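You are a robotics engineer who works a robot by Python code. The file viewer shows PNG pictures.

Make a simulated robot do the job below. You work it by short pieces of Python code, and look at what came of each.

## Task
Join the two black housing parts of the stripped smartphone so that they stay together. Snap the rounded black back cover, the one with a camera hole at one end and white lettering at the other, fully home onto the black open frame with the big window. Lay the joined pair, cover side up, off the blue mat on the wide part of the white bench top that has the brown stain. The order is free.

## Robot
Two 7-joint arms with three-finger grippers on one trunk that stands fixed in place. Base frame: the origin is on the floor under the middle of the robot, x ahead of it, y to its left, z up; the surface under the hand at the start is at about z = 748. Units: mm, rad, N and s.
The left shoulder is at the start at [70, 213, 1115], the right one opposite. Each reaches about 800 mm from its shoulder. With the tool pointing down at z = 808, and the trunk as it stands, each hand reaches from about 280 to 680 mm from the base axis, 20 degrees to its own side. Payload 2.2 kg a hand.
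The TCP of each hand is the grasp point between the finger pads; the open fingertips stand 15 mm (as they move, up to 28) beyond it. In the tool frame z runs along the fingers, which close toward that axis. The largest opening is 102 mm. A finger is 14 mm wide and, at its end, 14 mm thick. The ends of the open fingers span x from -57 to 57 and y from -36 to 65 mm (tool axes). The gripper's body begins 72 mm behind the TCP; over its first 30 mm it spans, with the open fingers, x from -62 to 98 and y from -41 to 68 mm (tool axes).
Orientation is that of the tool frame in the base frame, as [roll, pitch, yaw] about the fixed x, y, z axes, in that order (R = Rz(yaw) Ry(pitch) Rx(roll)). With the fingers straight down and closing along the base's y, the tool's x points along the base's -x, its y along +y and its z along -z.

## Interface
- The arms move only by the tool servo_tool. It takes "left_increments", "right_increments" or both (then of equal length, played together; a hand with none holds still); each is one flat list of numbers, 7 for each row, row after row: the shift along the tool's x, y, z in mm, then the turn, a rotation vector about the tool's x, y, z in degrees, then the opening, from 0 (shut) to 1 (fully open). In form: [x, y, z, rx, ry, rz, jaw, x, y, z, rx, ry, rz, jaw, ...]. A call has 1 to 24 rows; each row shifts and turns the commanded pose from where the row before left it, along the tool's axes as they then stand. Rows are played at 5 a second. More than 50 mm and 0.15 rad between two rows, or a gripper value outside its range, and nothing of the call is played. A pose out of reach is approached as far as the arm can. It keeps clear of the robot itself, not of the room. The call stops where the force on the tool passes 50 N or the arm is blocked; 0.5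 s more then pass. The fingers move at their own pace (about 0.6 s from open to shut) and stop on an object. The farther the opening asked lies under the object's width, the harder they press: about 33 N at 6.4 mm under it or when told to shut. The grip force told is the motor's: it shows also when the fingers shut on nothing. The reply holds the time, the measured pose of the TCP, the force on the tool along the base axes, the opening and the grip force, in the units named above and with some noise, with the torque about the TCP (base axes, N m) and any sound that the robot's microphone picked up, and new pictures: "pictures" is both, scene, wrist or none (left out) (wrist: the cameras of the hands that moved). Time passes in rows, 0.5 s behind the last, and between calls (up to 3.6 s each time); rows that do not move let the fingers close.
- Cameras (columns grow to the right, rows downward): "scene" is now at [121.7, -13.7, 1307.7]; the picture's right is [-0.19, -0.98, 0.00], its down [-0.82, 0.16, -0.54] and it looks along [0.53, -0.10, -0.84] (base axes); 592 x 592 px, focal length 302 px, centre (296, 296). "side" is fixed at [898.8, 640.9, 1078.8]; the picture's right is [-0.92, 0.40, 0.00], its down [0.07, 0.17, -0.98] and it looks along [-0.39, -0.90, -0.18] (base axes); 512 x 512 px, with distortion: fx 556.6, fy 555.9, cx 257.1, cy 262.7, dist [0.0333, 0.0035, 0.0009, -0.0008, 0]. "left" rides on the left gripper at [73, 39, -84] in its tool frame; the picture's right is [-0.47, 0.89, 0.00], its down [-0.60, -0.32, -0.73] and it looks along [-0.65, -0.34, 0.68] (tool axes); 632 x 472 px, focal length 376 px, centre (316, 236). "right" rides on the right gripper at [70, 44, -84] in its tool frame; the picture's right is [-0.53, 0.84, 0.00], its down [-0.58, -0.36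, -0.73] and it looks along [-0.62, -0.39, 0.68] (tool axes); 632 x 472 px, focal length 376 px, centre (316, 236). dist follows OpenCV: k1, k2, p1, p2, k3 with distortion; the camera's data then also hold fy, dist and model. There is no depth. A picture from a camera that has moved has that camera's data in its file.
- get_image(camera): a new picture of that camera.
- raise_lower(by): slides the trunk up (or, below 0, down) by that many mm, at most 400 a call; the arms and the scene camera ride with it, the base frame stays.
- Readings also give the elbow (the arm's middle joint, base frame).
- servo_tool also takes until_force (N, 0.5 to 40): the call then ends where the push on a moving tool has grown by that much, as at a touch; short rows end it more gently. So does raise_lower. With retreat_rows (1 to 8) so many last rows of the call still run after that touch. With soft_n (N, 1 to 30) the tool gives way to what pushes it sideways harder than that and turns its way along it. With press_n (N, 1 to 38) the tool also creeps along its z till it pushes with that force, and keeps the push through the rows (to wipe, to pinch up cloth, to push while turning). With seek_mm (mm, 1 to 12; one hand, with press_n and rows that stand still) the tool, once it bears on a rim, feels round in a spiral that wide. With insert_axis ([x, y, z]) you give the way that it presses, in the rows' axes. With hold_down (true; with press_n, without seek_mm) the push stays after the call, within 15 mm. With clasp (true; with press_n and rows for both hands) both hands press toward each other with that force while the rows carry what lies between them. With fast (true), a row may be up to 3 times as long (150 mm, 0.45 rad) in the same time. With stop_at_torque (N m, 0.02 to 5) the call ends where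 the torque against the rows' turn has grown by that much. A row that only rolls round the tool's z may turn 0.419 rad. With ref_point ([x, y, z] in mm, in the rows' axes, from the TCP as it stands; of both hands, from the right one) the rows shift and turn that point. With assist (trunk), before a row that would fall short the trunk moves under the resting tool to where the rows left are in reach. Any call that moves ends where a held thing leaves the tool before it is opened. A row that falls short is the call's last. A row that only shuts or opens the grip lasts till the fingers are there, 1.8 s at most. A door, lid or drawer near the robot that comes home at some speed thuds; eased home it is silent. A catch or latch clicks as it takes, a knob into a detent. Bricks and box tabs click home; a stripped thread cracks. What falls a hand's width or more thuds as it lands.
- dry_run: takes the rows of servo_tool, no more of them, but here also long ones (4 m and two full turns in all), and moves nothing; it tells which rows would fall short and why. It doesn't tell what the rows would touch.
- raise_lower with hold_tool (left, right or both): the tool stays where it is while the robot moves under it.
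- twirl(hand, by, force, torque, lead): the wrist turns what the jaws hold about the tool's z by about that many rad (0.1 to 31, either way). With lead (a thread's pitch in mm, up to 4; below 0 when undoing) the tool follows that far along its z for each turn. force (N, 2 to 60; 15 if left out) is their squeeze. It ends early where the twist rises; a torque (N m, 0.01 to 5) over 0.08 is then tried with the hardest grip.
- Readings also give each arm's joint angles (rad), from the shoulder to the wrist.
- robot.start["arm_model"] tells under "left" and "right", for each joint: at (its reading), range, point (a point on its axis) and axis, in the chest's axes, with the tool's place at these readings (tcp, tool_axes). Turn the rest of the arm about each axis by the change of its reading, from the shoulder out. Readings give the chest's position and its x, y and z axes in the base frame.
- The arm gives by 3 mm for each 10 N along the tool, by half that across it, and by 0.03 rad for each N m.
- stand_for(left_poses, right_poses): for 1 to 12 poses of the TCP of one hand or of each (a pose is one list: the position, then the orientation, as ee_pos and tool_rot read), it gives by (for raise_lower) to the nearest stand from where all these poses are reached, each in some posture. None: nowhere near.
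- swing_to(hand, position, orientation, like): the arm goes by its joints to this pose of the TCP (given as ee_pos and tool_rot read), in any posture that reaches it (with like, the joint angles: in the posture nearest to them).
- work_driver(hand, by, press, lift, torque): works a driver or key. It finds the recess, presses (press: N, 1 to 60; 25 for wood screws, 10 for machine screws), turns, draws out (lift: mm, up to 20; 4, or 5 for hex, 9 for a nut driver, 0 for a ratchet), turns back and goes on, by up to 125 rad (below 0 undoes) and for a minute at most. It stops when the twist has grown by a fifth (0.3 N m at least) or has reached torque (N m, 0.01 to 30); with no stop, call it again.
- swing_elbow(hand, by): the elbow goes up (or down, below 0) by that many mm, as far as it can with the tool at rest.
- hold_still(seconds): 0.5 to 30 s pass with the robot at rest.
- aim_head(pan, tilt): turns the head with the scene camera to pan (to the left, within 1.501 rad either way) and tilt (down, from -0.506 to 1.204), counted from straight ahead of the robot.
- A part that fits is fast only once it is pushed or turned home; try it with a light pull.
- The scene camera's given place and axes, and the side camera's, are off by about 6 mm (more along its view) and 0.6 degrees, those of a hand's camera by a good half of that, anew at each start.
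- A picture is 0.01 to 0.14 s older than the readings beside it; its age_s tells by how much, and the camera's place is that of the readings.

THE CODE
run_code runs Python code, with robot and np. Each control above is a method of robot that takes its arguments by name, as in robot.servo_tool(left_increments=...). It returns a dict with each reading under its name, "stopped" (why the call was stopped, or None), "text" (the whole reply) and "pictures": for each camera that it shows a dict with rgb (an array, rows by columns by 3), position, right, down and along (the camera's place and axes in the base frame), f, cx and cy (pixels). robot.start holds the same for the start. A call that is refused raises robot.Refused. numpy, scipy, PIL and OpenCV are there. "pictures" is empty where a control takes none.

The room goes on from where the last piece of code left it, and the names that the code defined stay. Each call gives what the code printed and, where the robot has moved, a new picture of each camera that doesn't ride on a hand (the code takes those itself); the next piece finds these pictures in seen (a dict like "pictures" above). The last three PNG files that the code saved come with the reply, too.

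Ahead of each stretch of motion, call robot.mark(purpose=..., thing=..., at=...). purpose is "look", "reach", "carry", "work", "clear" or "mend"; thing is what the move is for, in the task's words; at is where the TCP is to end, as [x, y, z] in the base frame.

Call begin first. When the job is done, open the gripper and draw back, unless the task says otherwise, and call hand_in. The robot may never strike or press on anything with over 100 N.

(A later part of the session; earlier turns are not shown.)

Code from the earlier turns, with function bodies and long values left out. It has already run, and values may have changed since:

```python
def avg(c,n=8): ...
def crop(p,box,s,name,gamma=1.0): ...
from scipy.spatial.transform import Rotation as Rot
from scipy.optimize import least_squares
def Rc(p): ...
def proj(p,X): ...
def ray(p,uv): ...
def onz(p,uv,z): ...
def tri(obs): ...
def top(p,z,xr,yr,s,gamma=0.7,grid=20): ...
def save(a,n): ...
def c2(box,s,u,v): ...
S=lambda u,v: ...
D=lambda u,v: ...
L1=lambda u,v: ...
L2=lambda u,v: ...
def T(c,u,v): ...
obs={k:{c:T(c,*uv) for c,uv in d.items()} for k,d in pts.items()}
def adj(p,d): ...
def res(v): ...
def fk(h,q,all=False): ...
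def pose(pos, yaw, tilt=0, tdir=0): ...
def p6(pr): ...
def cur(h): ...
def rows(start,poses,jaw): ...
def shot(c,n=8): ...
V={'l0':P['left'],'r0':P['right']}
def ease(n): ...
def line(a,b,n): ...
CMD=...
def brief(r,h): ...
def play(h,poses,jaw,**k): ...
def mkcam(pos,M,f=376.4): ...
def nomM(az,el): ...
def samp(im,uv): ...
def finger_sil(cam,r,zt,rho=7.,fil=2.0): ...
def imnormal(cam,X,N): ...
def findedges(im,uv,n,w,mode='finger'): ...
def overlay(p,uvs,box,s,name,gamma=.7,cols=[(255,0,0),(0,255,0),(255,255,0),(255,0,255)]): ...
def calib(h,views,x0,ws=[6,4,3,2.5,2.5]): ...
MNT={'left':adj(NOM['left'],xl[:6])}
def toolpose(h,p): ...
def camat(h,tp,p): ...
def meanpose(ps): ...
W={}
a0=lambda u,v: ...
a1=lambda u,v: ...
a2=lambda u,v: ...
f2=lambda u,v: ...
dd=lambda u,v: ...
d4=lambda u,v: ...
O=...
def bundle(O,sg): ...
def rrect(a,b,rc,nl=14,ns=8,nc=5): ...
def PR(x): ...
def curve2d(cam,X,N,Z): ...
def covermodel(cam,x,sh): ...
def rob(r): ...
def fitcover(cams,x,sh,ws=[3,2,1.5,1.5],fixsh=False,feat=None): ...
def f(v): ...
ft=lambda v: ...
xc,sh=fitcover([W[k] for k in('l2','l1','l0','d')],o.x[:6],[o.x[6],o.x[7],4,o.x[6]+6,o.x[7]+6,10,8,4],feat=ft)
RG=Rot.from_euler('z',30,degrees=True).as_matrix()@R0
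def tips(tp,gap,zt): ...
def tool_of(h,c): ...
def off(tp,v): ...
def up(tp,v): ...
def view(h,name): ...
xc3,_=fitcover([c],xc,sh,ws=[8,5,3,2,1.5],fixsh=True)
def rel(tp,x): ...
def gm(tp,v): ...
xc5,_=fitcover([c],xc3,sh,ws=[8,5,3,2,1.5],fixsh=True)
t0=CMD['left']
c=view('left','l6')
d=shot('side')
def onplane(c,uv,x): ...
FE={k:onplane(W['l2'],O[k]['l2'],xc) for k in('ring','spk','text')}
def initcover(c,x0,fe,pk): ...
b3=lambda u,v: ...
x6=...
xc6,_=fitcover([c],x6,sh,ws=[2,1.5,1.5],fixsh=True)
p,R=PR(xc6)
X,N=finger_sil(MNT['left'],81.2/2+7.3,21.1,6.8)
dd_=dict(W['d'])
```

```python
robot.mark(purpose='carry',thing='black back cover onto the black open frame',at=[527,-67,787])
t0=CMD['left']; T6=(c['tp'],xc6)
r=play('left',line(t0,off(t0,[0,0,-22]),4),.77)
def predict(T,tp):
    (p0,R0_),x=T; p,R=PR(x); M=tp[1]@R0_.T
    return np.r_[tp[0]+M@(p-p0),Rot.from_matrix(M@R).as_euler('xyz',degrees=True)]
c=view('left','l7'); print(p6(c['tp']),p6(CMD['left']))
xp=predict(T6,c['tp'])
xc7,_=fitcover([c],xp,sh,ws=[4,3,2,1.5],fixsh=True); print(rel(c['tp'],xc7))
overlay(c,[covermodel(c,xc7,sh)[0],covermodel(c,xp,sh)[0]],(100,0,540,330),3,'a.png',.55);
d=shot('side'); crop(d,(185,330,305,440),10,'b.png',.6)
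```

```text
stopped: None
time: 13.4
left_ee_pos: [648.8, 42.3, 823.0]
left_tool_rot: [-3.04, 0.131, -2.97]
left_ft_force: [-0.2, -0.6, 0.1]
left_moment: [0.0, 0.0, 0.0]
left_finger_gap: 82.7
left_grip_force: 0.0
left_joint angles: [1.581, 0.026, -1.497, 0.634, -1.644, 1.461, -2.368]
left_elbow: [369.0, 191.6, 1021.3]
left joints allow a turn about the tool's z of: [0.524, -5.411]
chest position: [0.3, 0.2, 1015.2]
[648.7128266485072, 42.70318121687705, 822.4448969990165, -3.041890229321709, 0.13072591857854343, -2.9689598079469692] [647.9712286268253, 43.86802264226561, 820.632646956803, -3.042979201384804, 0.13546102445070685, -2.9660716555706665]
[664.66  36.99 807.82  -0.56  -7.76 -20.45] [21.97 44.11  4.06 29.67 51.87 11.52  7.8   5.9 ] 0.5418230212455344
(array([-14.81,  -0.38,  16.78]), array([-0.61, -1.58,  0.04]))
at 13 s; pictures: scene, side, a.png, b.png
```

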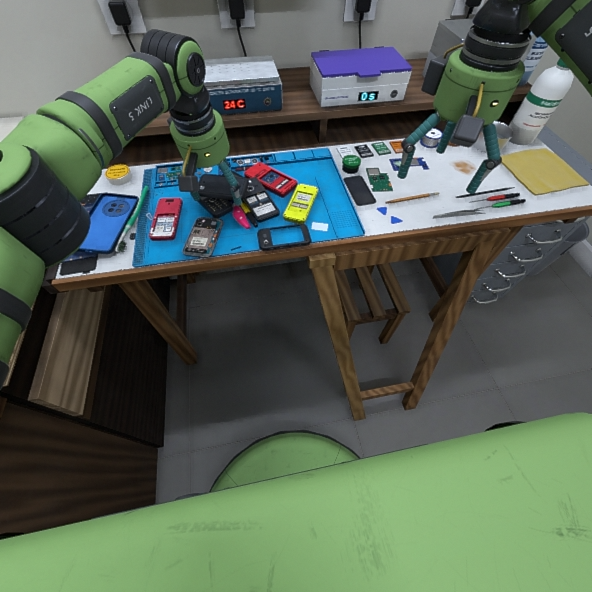

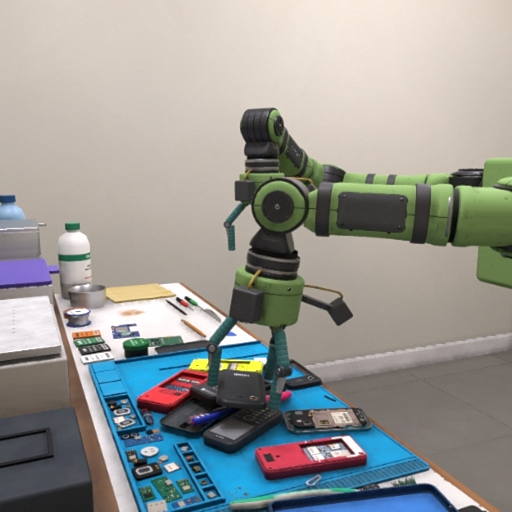

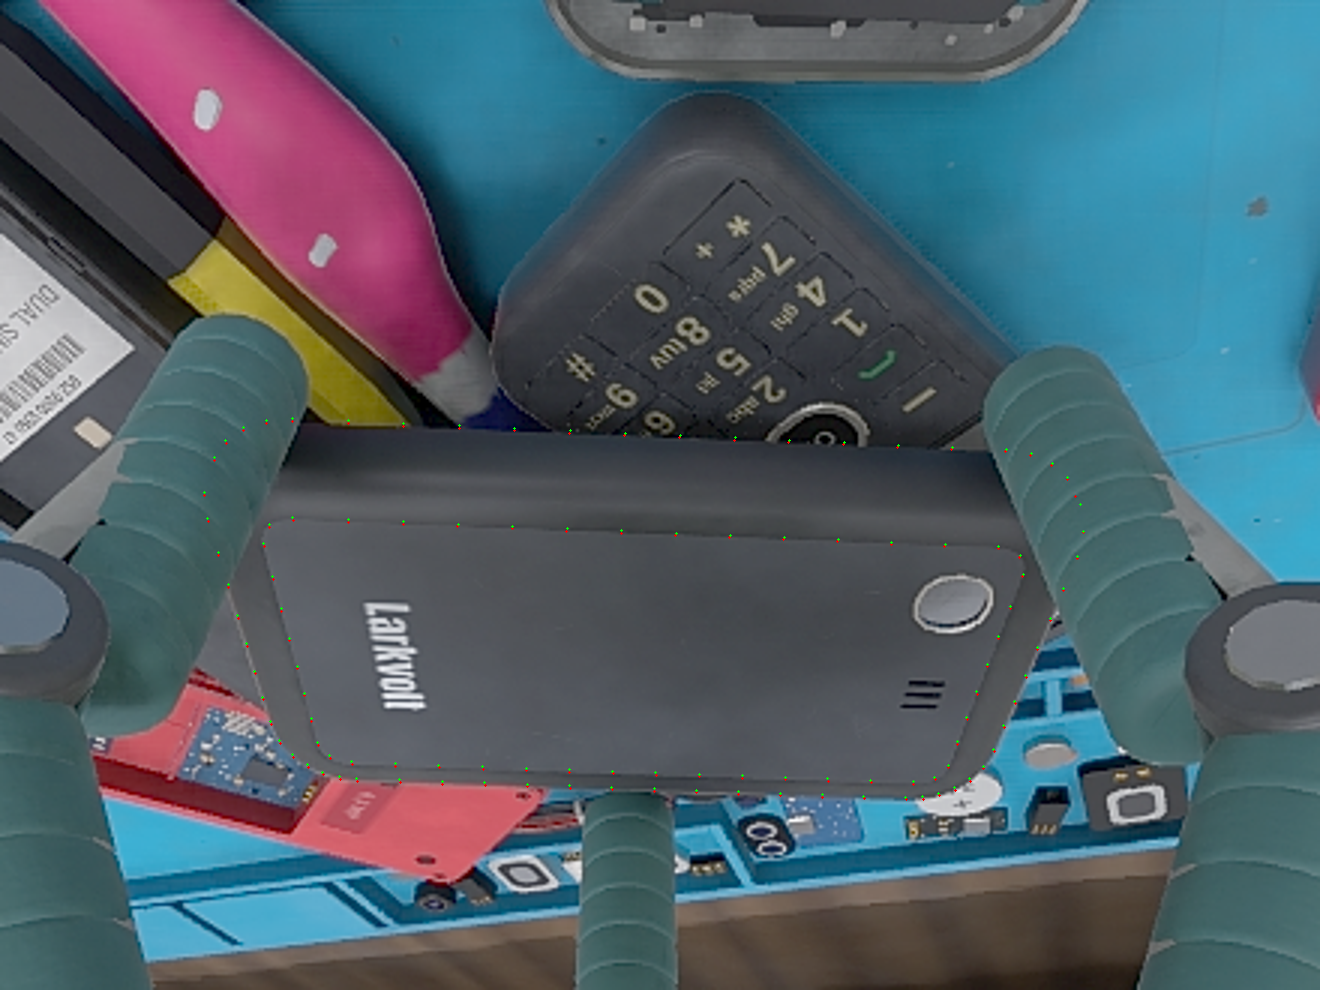

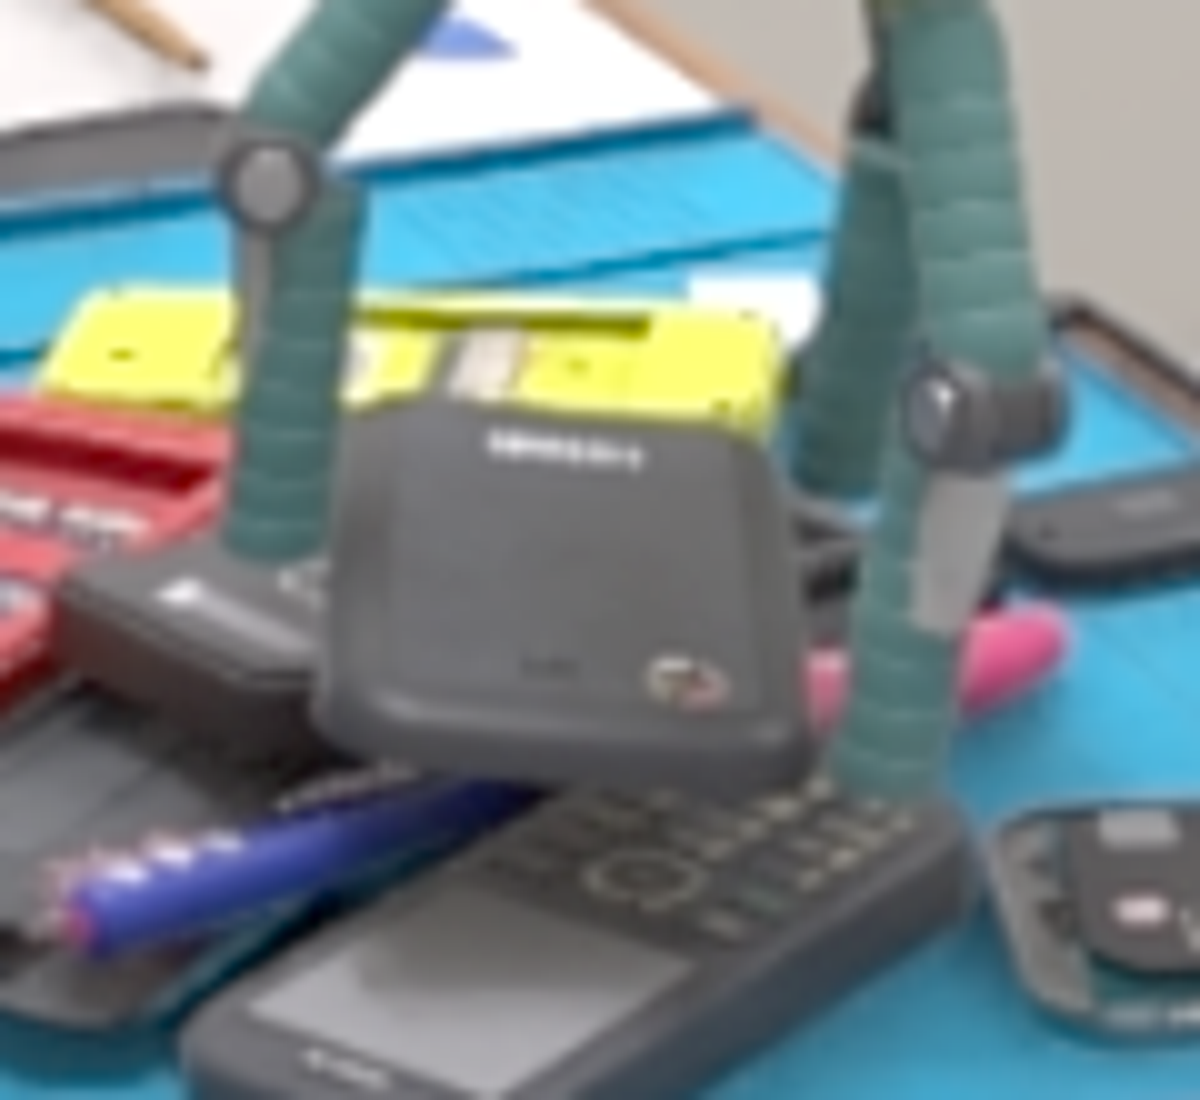

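```python
t0=CMD['left']; T7=(c['tp'],xc7)
r=play('left',[t0]*2,.70)
c=view('left','l8'); print(p6(c['tp']),p6(CMD['left']))
xp=predict(T7,c['tp'])
xc8,_=fitcover([c],xp,sh,ws=[4,3,2,1.5],fixsh=True); print(rel(c['tp'],xc8))
overlay(c,[covermodel(c,xc8,sh)[0],covermodel(c,xp,sh)[0]],(100,0,540,330),3,'a.png',.55);
save(np.vstack([top(k,767,(500,590),(-150,10),5,gamma=0.6) for k in [W['l0'],W['l1'],W['d']]]),'b.png')
print(tri([(W['l0'],c2((30,60),8,646,287)),(W['l1'],f2(127,315)),(W['d'],c2((150,340),6,962,228))]))
```

```text
stopped: None
time: 14.0
left_ee_pos: [648.8, 42.3, 823.0]
left_tool_rot: [-3.04, 0.131, -2.97]
left_ft_force: [0.5, 0.4, 0.0]
left_mean force: [-0.01, 0.14, -0.18]
left_moment: [0.0, 0.0, 0.04]
left_finger_gap: 80.9
left_grip_force: 27.9
left_joint angles: [1.581, 0.026, -1.497, 0.634, -1.646, 1.459, -2.368]
left_elbow: [369.0, 191.6, 1021.3]
left joints allow a turn about the tool's z of: [0.524, -5.411]
chest position: [0.3, 0.3, 1015.2]
[648.7268085373396, 42.69115181940145, 822.4182974542651, -3.041865224181567, 0.13099357852801297, -2.969106904614744] [647.9712286268253, 43.86802264226561, 820.632646956803, -3.042979201384804, 0.13546102445070685, -2.9660716555706665]
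[664.62  37.18 807.2   -0.31  -7.95 -20.43] [21.97 44.11  4.06 29.67 51.87 11.52  7.8   5.9 ] 0.5427480652826275
(array([-14.55,  -0.47,  17.39]), array([-0.86, -1.4 ,  0.02]))
(array([528.82, -35.04, 767.43]), [array([-0.16,  0.56]), array([0.03, 0.4 ]), array([0.44, 0.39])])
at 14 s; pictures: scene, side, a.png, b.png
```

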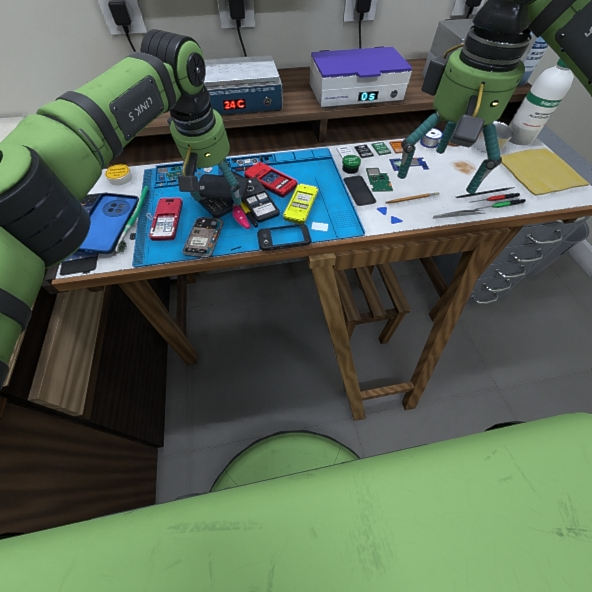

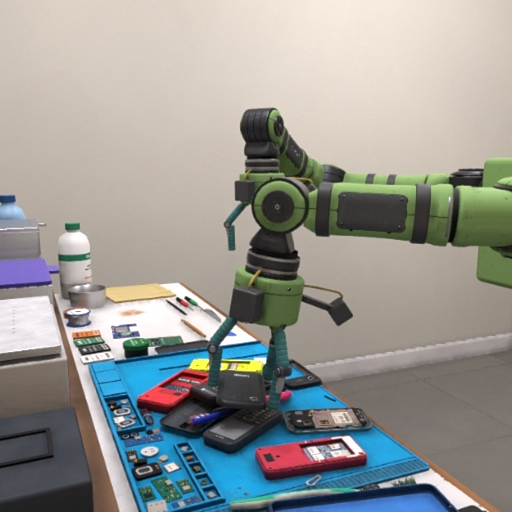

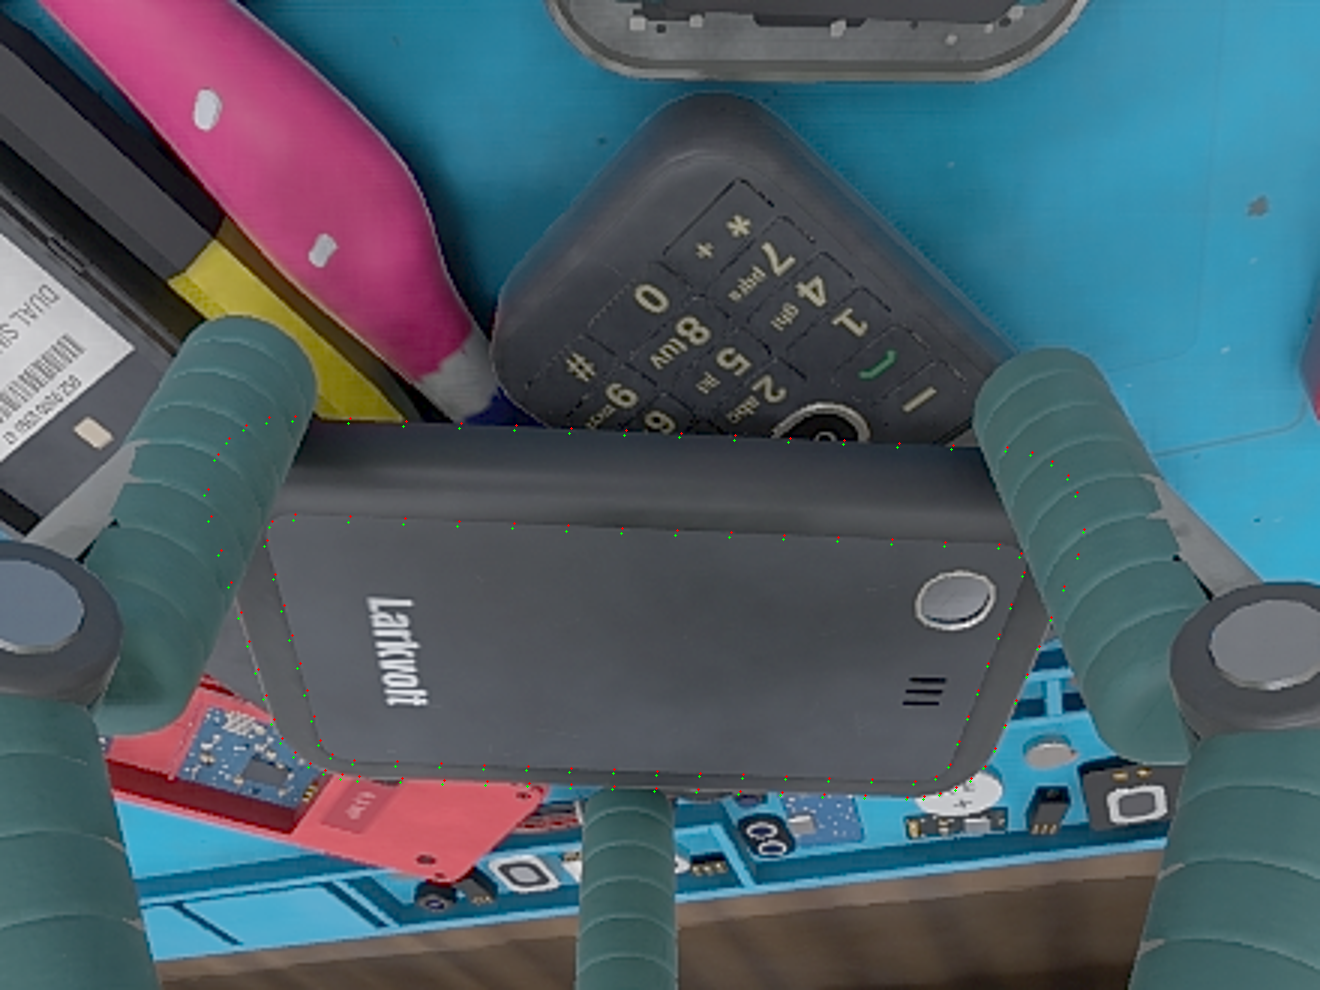

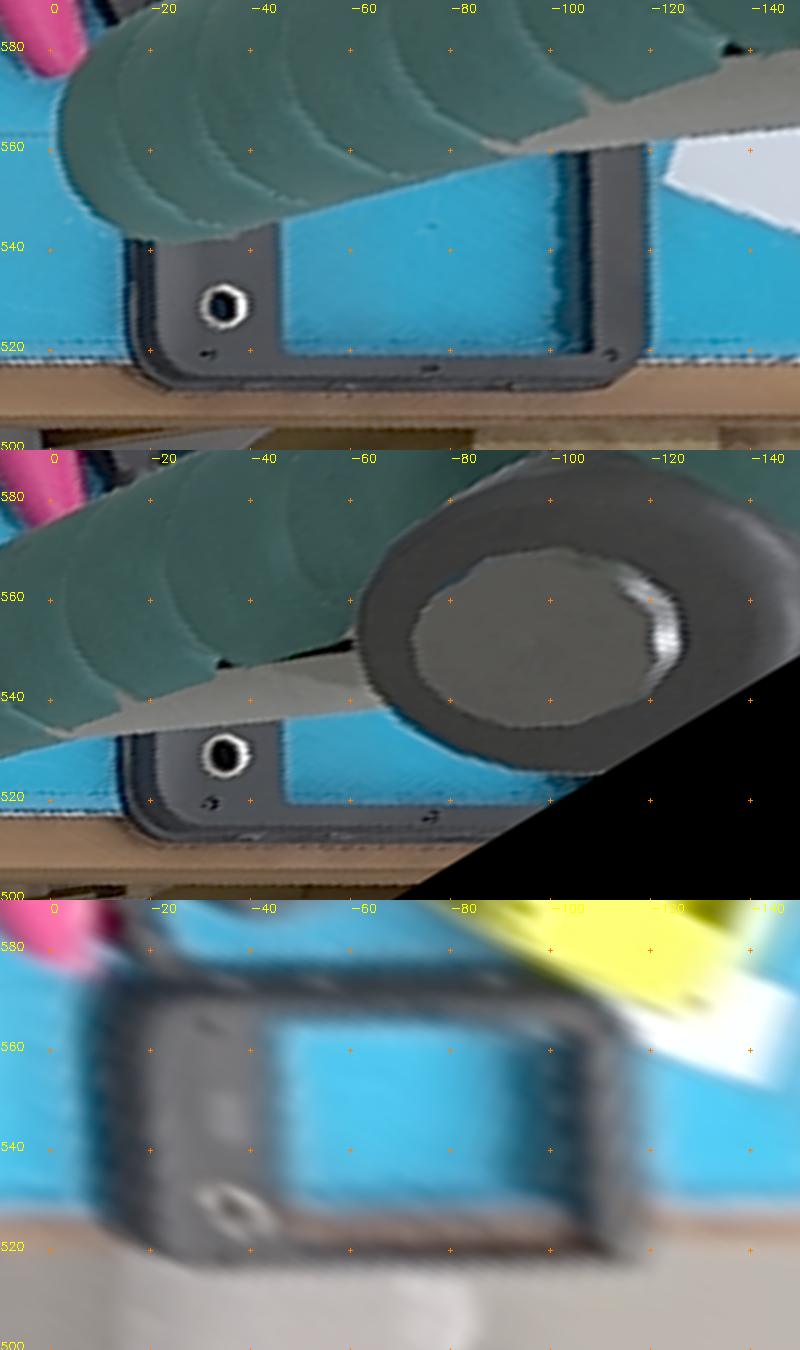

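```python
T8=(c['tp'],xc8)
def toolfor(T,x):
    (p0,R0_),x0=T; p,R=PR(x0); p2,R2=PR(x); M=R2@R.T
    return p2+M@(p0-p),M@R0_
CMD['left']=c['tp']
tg=toolfor(T8,[568,-68,828,0,0,0]); print(p6(tg))
ps=line(CMD['left'],tg,9)
print(robot.dry_run(left_increments=rows(CMD['left'],ps,.6))['text'])
r=play('left',ps,.6)
c=view('left','l9'); print(p6(c['tp']))
xp=predict(T8,c['tp'])
xc9,_=fitcover([c],xp,sh,ws=[4,3,2,1.5],fixsh=True); print(rel(c['tp'],xc9))
overlay(c,[covermodel(c,xc9,sh)[0]],(100,0,540,330),3,'a.png',.55);
crop(c,(160,0,480,170),5,'b.png',.5)
V['d9']=shot('side'); crop(V['d9'],(220,300,360,410),10,'c.png',.6)
```

```text
[553.4490628802835, -68.47243705014266, 845.3928329764285, -3.1164627246309786, 0.013636648924831185, -2.6176424182252758]
every row is in reach
stopped: None
time: 16.2
left_ee_pos: [553.0, -68.0, 842.3]
left_tool_rot: [-3.117, 0.019, -2.613]
left_ft_force: [-0.3, 0.2, 0.8]
left_moment: [-0.01, 0.01, 0.03]
left_finger_gap: 80.9
left_grip_force: 28.3
left_joint angles: [1.627, -0.131, -1.496, 0.827, -1.593, 1.632, -1.655]
left_elbow: [362.5, 144.9, 1032.3]
left joints allow a turn about the tool's z of: [1.222, -4.538]
chest position: [0.2, 0.3, 1015.2]
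[553.6499867283106, -67.65429675115406, 842.7073471515741, -3.116915694487337, 0.018501851624829868, -2.6135904554425387]
[568.21 -66.96 825.44  -0.26  -0.13  -0.04] [21.97 44.11  4.06 29.67 51.87 11.52  7.8   5.9 ] 0.5966416042924318
(array([-14.52,  -0.79,  17.3 ]), array([-0.43, -1.49,  0.28]))
at 16 s; pictures: scene, side, a.png, b.png, c.png
```

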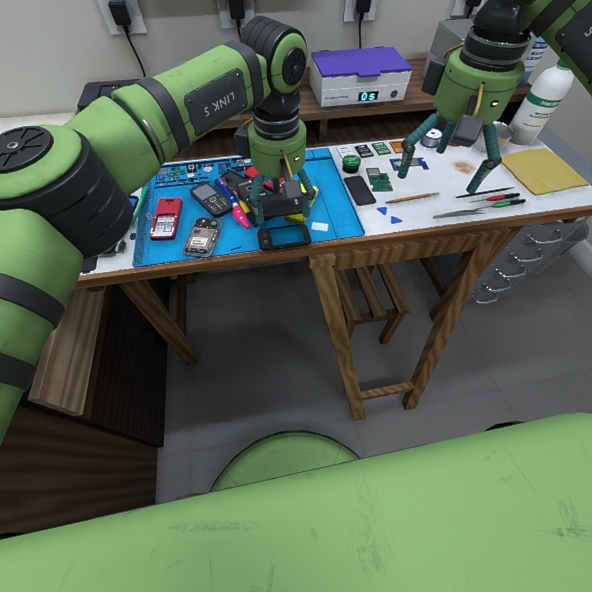

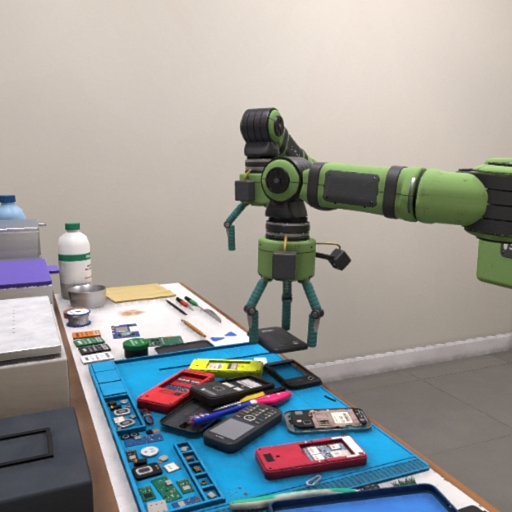

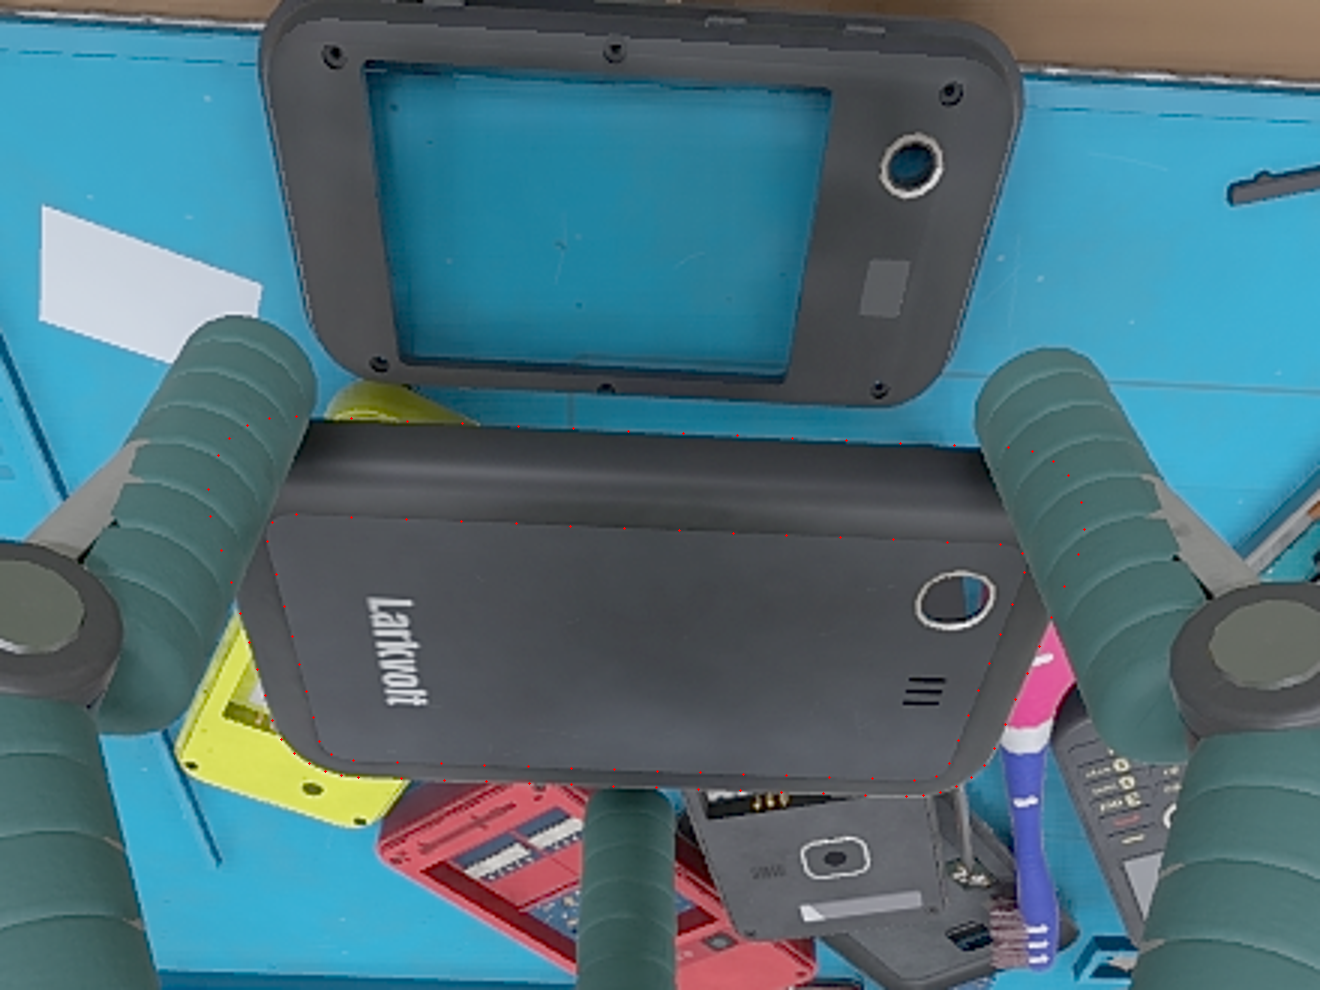

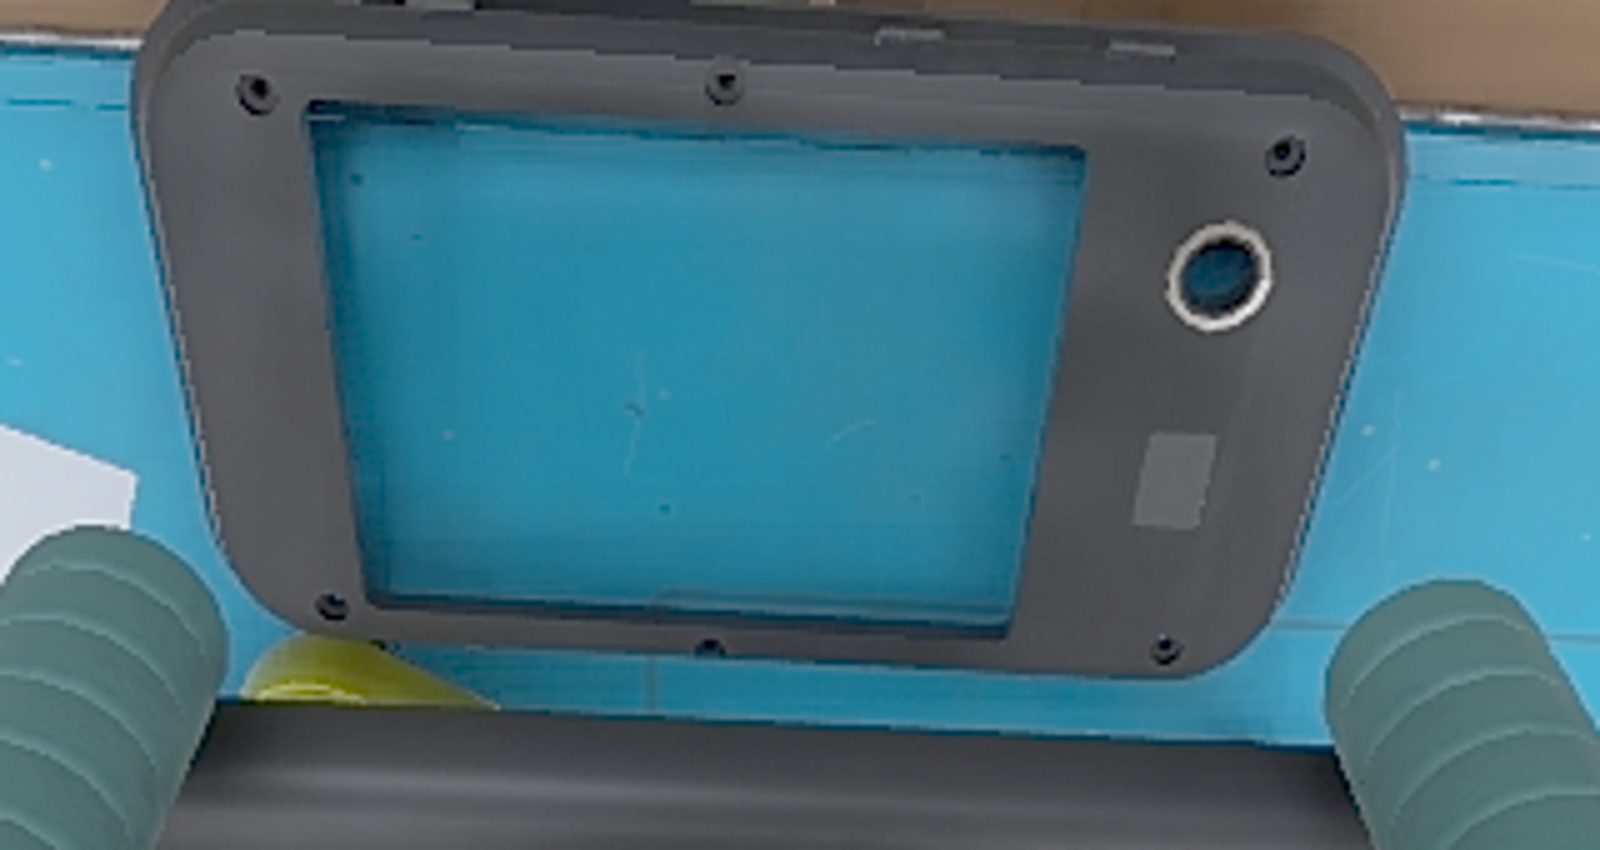

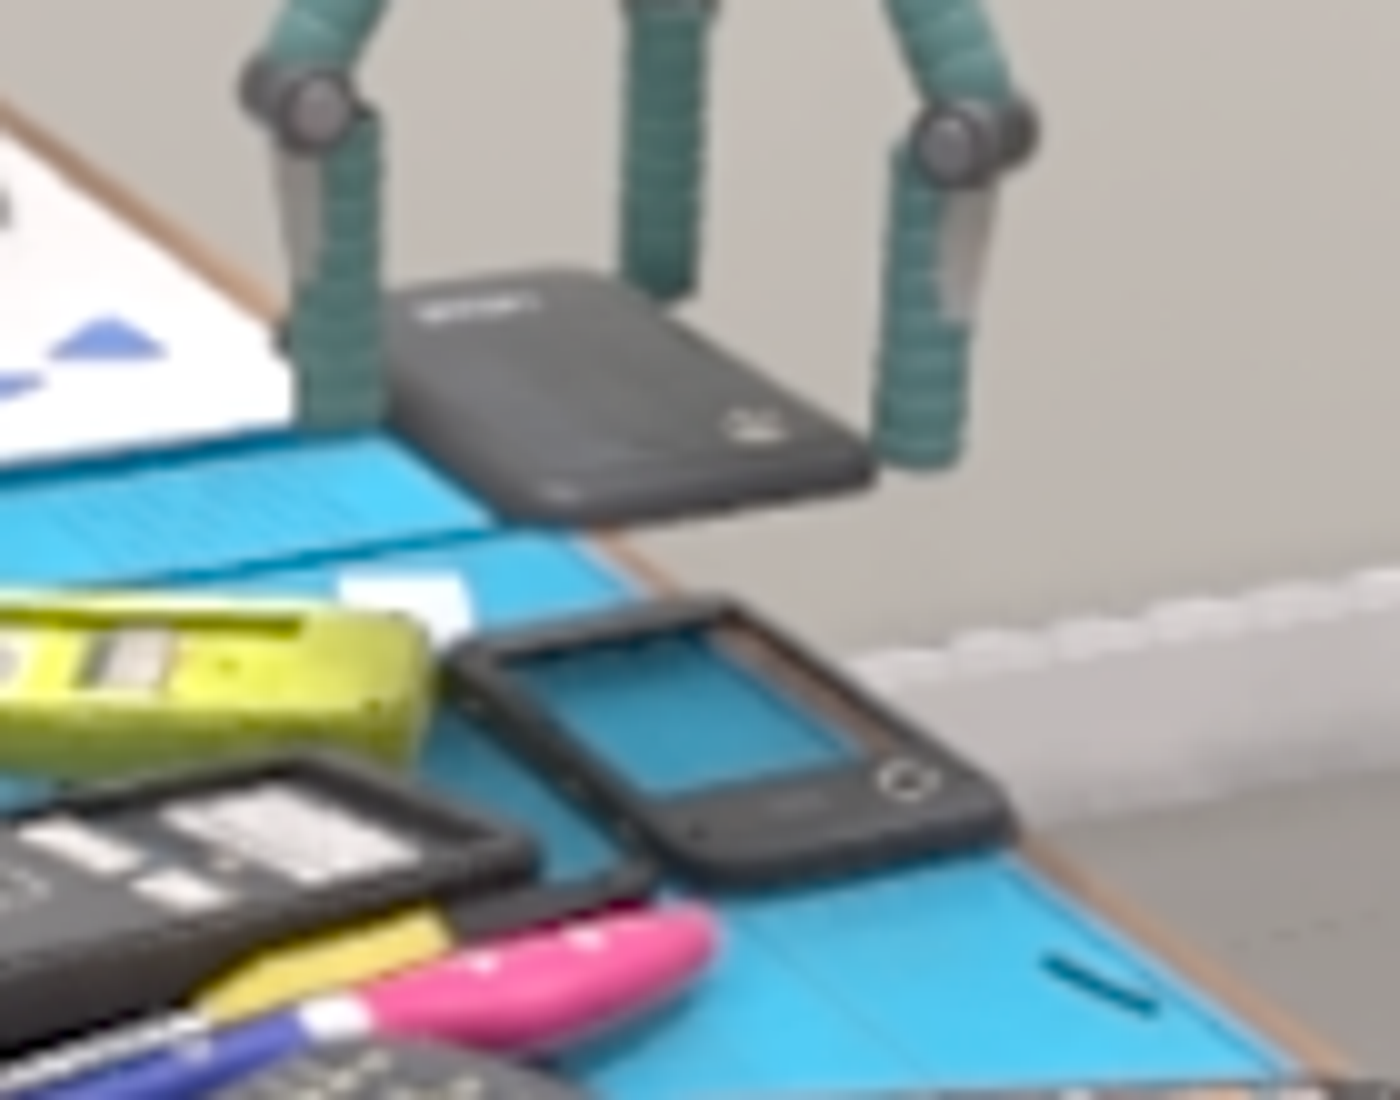

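```python
a9=lambda u,v:c2((160,0),5,u,v); b0=lambda u,v:c2((30,60),8,u,v); a93=lambda u,v:c2((100,0),3,u,v); d9=lambda u,v:c2((220,300),10,u,v)
O2=dict(O)
for k in ['wt']: O2.pop(k)
O2.update({'fring':dict(l9=a9(1219,277),l0=b0(646,287),l1=f2(127,315),d=d9(907,779)),
'fs1':dict(l9=a9(1285,155),l0=b0(597,206)),
'fs2':dict(l9=a9(724,86),l0=b0(320,350)),
'fs3':dict(l9=a9(257,93),l0=b0(148,494)),
'fs6':dict(l9=a9(1165,650),d=d9(697,832)),
'fw2':dict(l9=a9(303,98),l0=b0(172,486)),
'fspeck':dict(l9=a9(633,408),l0=b0(517,540)),
'pap1':dict(l9=a93(43,205),l0=b0(119,762),d=d9(465,573)),
'pap2':dict(l9=a9(137,473),l0=b0(338,737)),
'yh':dict(l9=a93(312,789),l0=obs['yhole']['left'],d=obs['yhole']['side']),
})
O2['r2']=dict(O['r2'],l9=a93(717,942))
W2,XX2=bundle(O2,{'l0':(.3,.06),'l1':(.3,.06),'l2':(.3,.06),'l9':(.3,.06),'d':(3,.3)})
save(top(W2['l9'],767.3,(500,595),(-135,-5),11,gamma=.5,grid=10),'a.png')
s2=adj(V['s2'],np.array([0.51,1.86,-4.13-3.3,-0.51,0.09,-0.14]))
save(np.vstack([top(s2,772,(500,620),(-160,0),5,gamma=.6,grid=10),top(W2['d'],772,(500,620),(-160,0),5,gamma=.6,grid=10)]),'b.png')
```

```text
[[ 0.06 -0.01 -0.11  0.03  0.02 -0.03]
 [-0.05  0.01 -0.01  0.01  0.01 -0.  ]
 [-0.19  0.15 -0.12  0.02 -0.01 -0.  ]
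 [ 0.14 -0.15  0.32 -0.04 -0.05  0.02]
 [ 2.13  0.84  0.91  0.04  0.08 -0.16]] 0.17354902925989382
ring [665.41  75.72 783.95]
spk [680.69  70.19 786.41]
text [653.79   7.12 786.98]
pinkdot [616.33  11.12 774.27]
pinkdot1 [598.57   7.83 773.08]
k0 [634.08  46.51 774.66]
k* [628.08  59.12 774.69]
k4 [638.78  65.41 774.59]
b1 [722.94  42.16 778.45]
b2 [715.94  40.22 778.73]
gd [776.4   89.84 762.09]
bat [787.33  69.62 762.26]
rs [680.42 130.69 772.19]
rh [668.51 152.24 772.33]
speck [653.6  119.01 760.18]
r2 [725.94 -41.4  774.78]
yc [614.32  -3.53 768.37]
scr [698.11 104.44 775.48]
fring [528.16 -33.28 768.78]
fs1 [518.67 -30.24 768.86]
fs2 [515.81 -73.94 769.52]
fs3 [ 518.28 -109.55  769.19]
fs6 [563.72 -30.39 767.48]
fw2 [ 518.75 -106.28  768.43]
fspeck [545.84 -81.72 760.55]
pap1 [ 543.63 -157.86  761.09]
pap2 [ 554.84 -128.31  760.2 ]
yh [ 668.87 -137.79  772.52]
at 16 s; pictures: a.png, b.png
```

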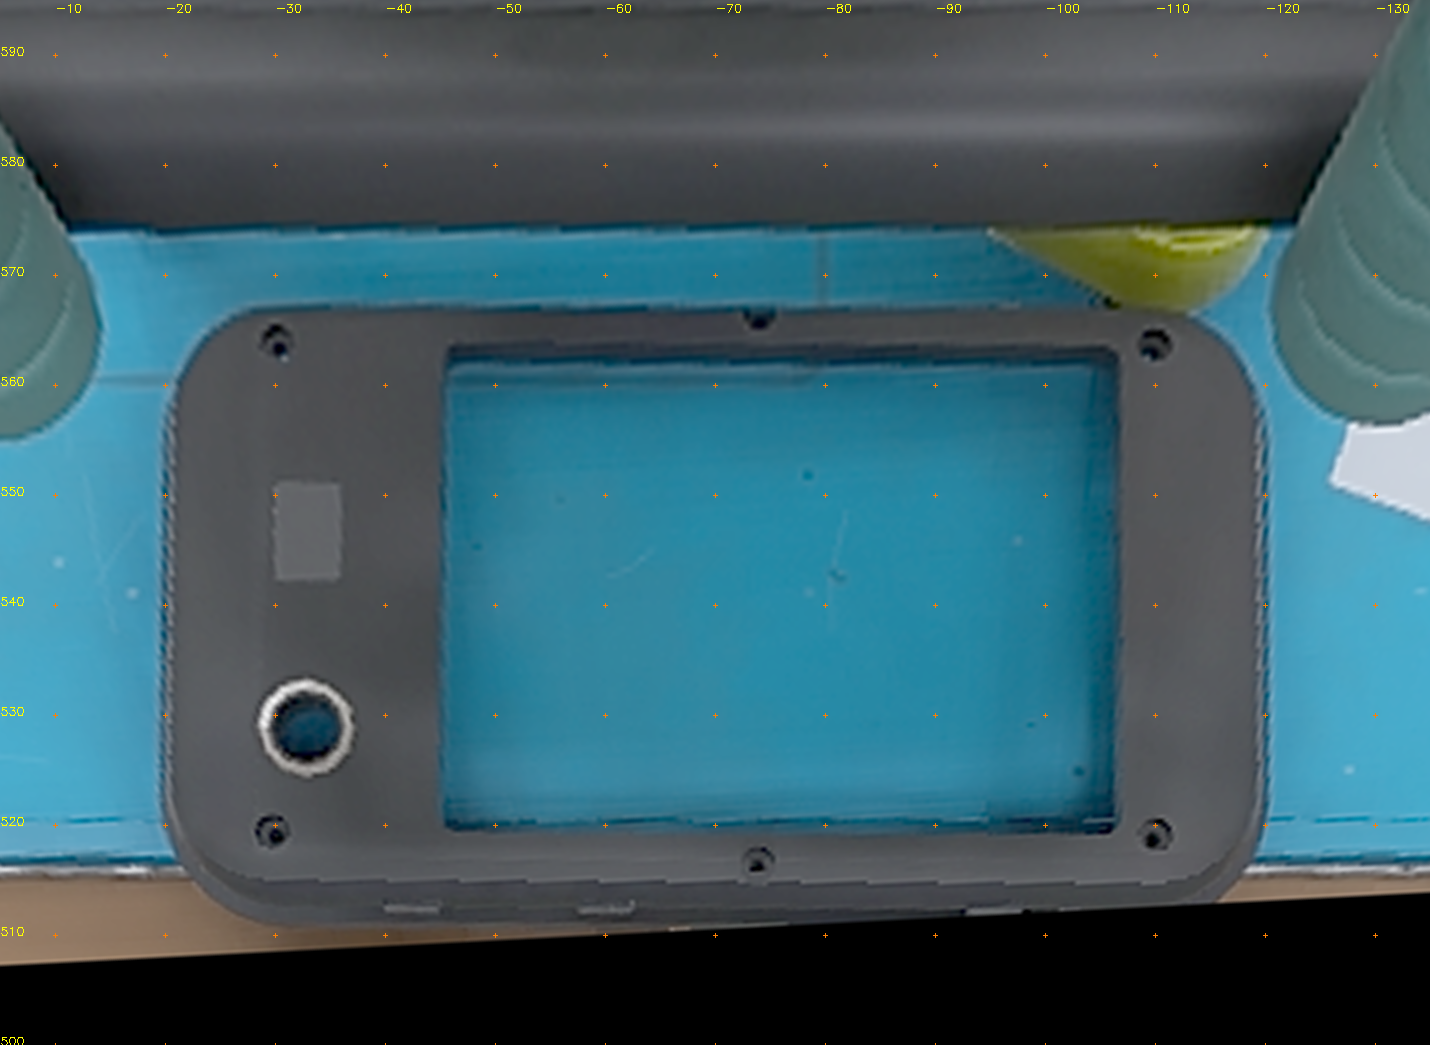

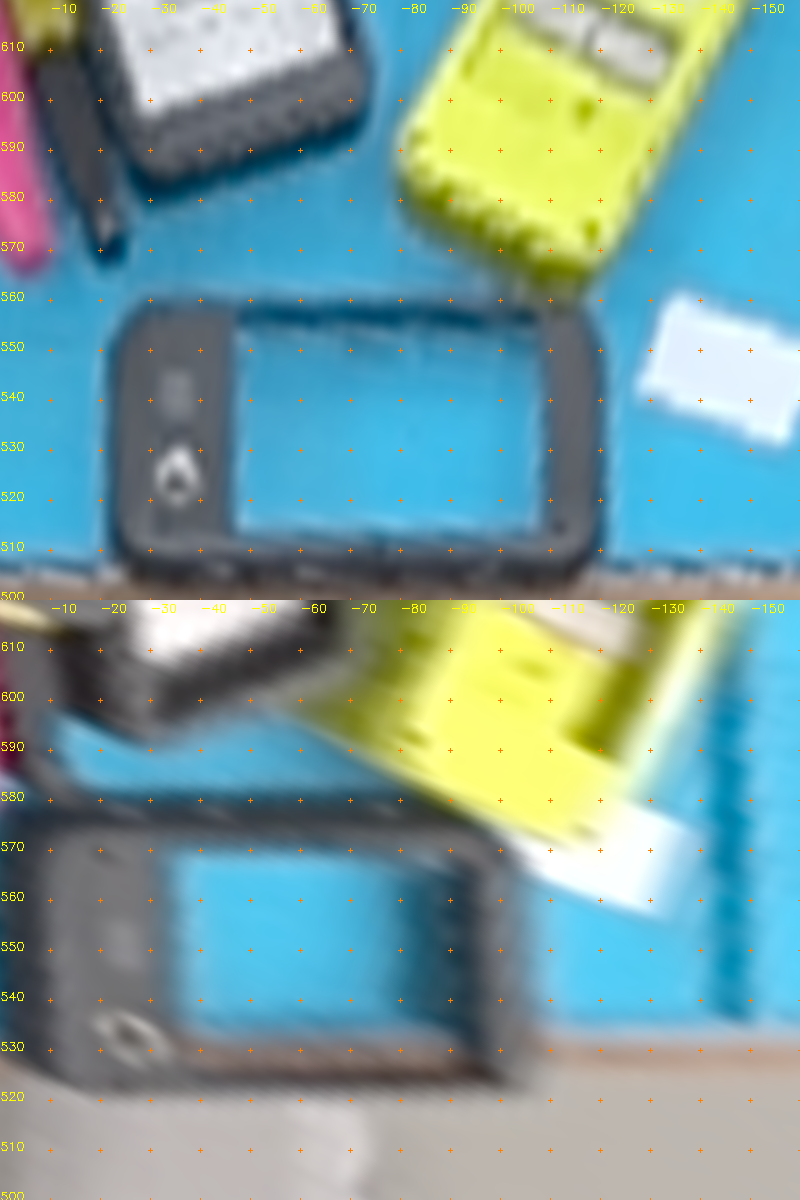

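```python
W.update(W2); W['l9']['tp']=tool_of('left',W['l9'])
def withimg(cam,p):
    q=dict(cam); q['rgb']=p['rgb']; q['fl']=p['fl']; return q
c=W['l9']; xc9,_=fitcover([c],predict(T8,c['tp']),sh,ws=[3,2,1.5],fixsh=True)
FP={k:onz(c,a9(*uv),768.6) for k,uv in dict(ring=(1219,277),s1=(1285,155),s2=(724,86),s3=(257,93),s4=(332,606),s6=(1165,650),w1=(1088,148),w2=(303,98),w3=(366,604),w4=(1010,637)).items()}
for k in FP: print(k,FP[k])
print('cover ring by two cameras',tri([(c,a93(955,600)),(W['d'],d9(756,424))]),PR(xc9)[0]+PR(xc9)[1]@FE['ring'])
print('cover text by two cameras',tri([(c,a93(398,652)),(W['d'],d9(476,306))]),PR(xc9)[0]+PR(xc9)[1]@FE['text'])
T9=(c['tp'],xc9); CMD['left']=c['tp']
tg=toolfor(T9,[539.8,-70,784.5,0,0,-0.25])
ps=line(CMD['left'],tg,6)
r=play('left',ps,.6)
c=view('left','l10'); print(p6(c['tp']),p6(tg))
xc10,_=fitcover([c],predict(T9,c['tp']),sh,ws=[4,3,2,1.5],fixsh=True); print(rel(c['tp'],xc10))
overlay(c,[covermodel(c,xc10,sh)[0],proj(c,np.array(list(FP.values())))],(150,50,490,280),4,'a.png',.5);
V['d10']=shot('side'); d=withimg(W['d'],V['d10'])
overlay(d,[covermodel(d,xc10,sh)[0],proj(d,np.array(list(FP.values())))],(245,335,335,400),16,'b.png',.55);
```

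```text
[568.43 -67.18 825.83  -0.21  -0.17   0.05] [21.97 44.11  4.06 29.67 51.87 11.52  7.8   5.9 ] 0.5970872747664604
ring [528.25 -33.24 768.6 ]
s1 [518.79 -30.17 768.6 ]
s2 [516.15 -73.97 768.6 ]
s3 [ 518.48 -109.7   768.6 ]
s4 [ 562.62 -109.7   768.6 ]
s6 [562.99 -30.66 768.6 ]
w1 [519.08 -45.56 768.6 ]
w2 [ 518.65 -106.22  768.6 ]
w3 [ 562.23 -106.47  768.6 ]
w4 [562.4  -45.61 768.6 ]
cover ring by two cameras (array([554.82, -30.82, 826.87]), [array([-1.03,  1.3 ]), array([0.36, 0.2 ])]) [555.36 -29.94 825.66]
cover text by two cameras (array([568.17, -98.56, 826.45]), [array([-0.74,  1.2 ]), array([0.24, 0.26])]) [568.39 -98.52 825.95]
stopped: None
time: 18.0
left_ee_pos: [522.3, -70.3, 801.3]
left_tool_rot: [-3.12, 0.015, -2.622]
left_ft_force: [0.1, 0.3, -0.9]
left_moment: [0.02, 0.02, -0.02]
left_finger_gap: 80.9
left_grip_force: 28.0
left_joint angles: [1.55, -0.052, -1.534, 1.065, -1.625, 1.574, -1.506]
left_elbow: [369.5, 167.1, 1007.5]
left joints allow a turn about the tool's z of: [1.396, -4.538]
chest position: [0.3, 0.3, 1015.2]
[522.8265269287322, -71.11487750780778, 801.8726780079019, -3.120271481718691, 0.015706119367483007, -2.6223595470547063] [525.2686274924588, -70.62712551655683, 801.8038427898565, -3.120644970448235, 0.018258587934282033, -2.61847201816283]
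[537.47 -70.63 784.42   0.12  -0.21  -0.39] [21.97 44.11  4.06 29.67 51.87 11.52  7.8   5.9 ] 0.5321310474795167
(array([-14.58,  -0.54,  17.51]), array([-0.73, -1.18,  0.14]))
at 18 s; pictures: scene, side, a.png, b.png
```

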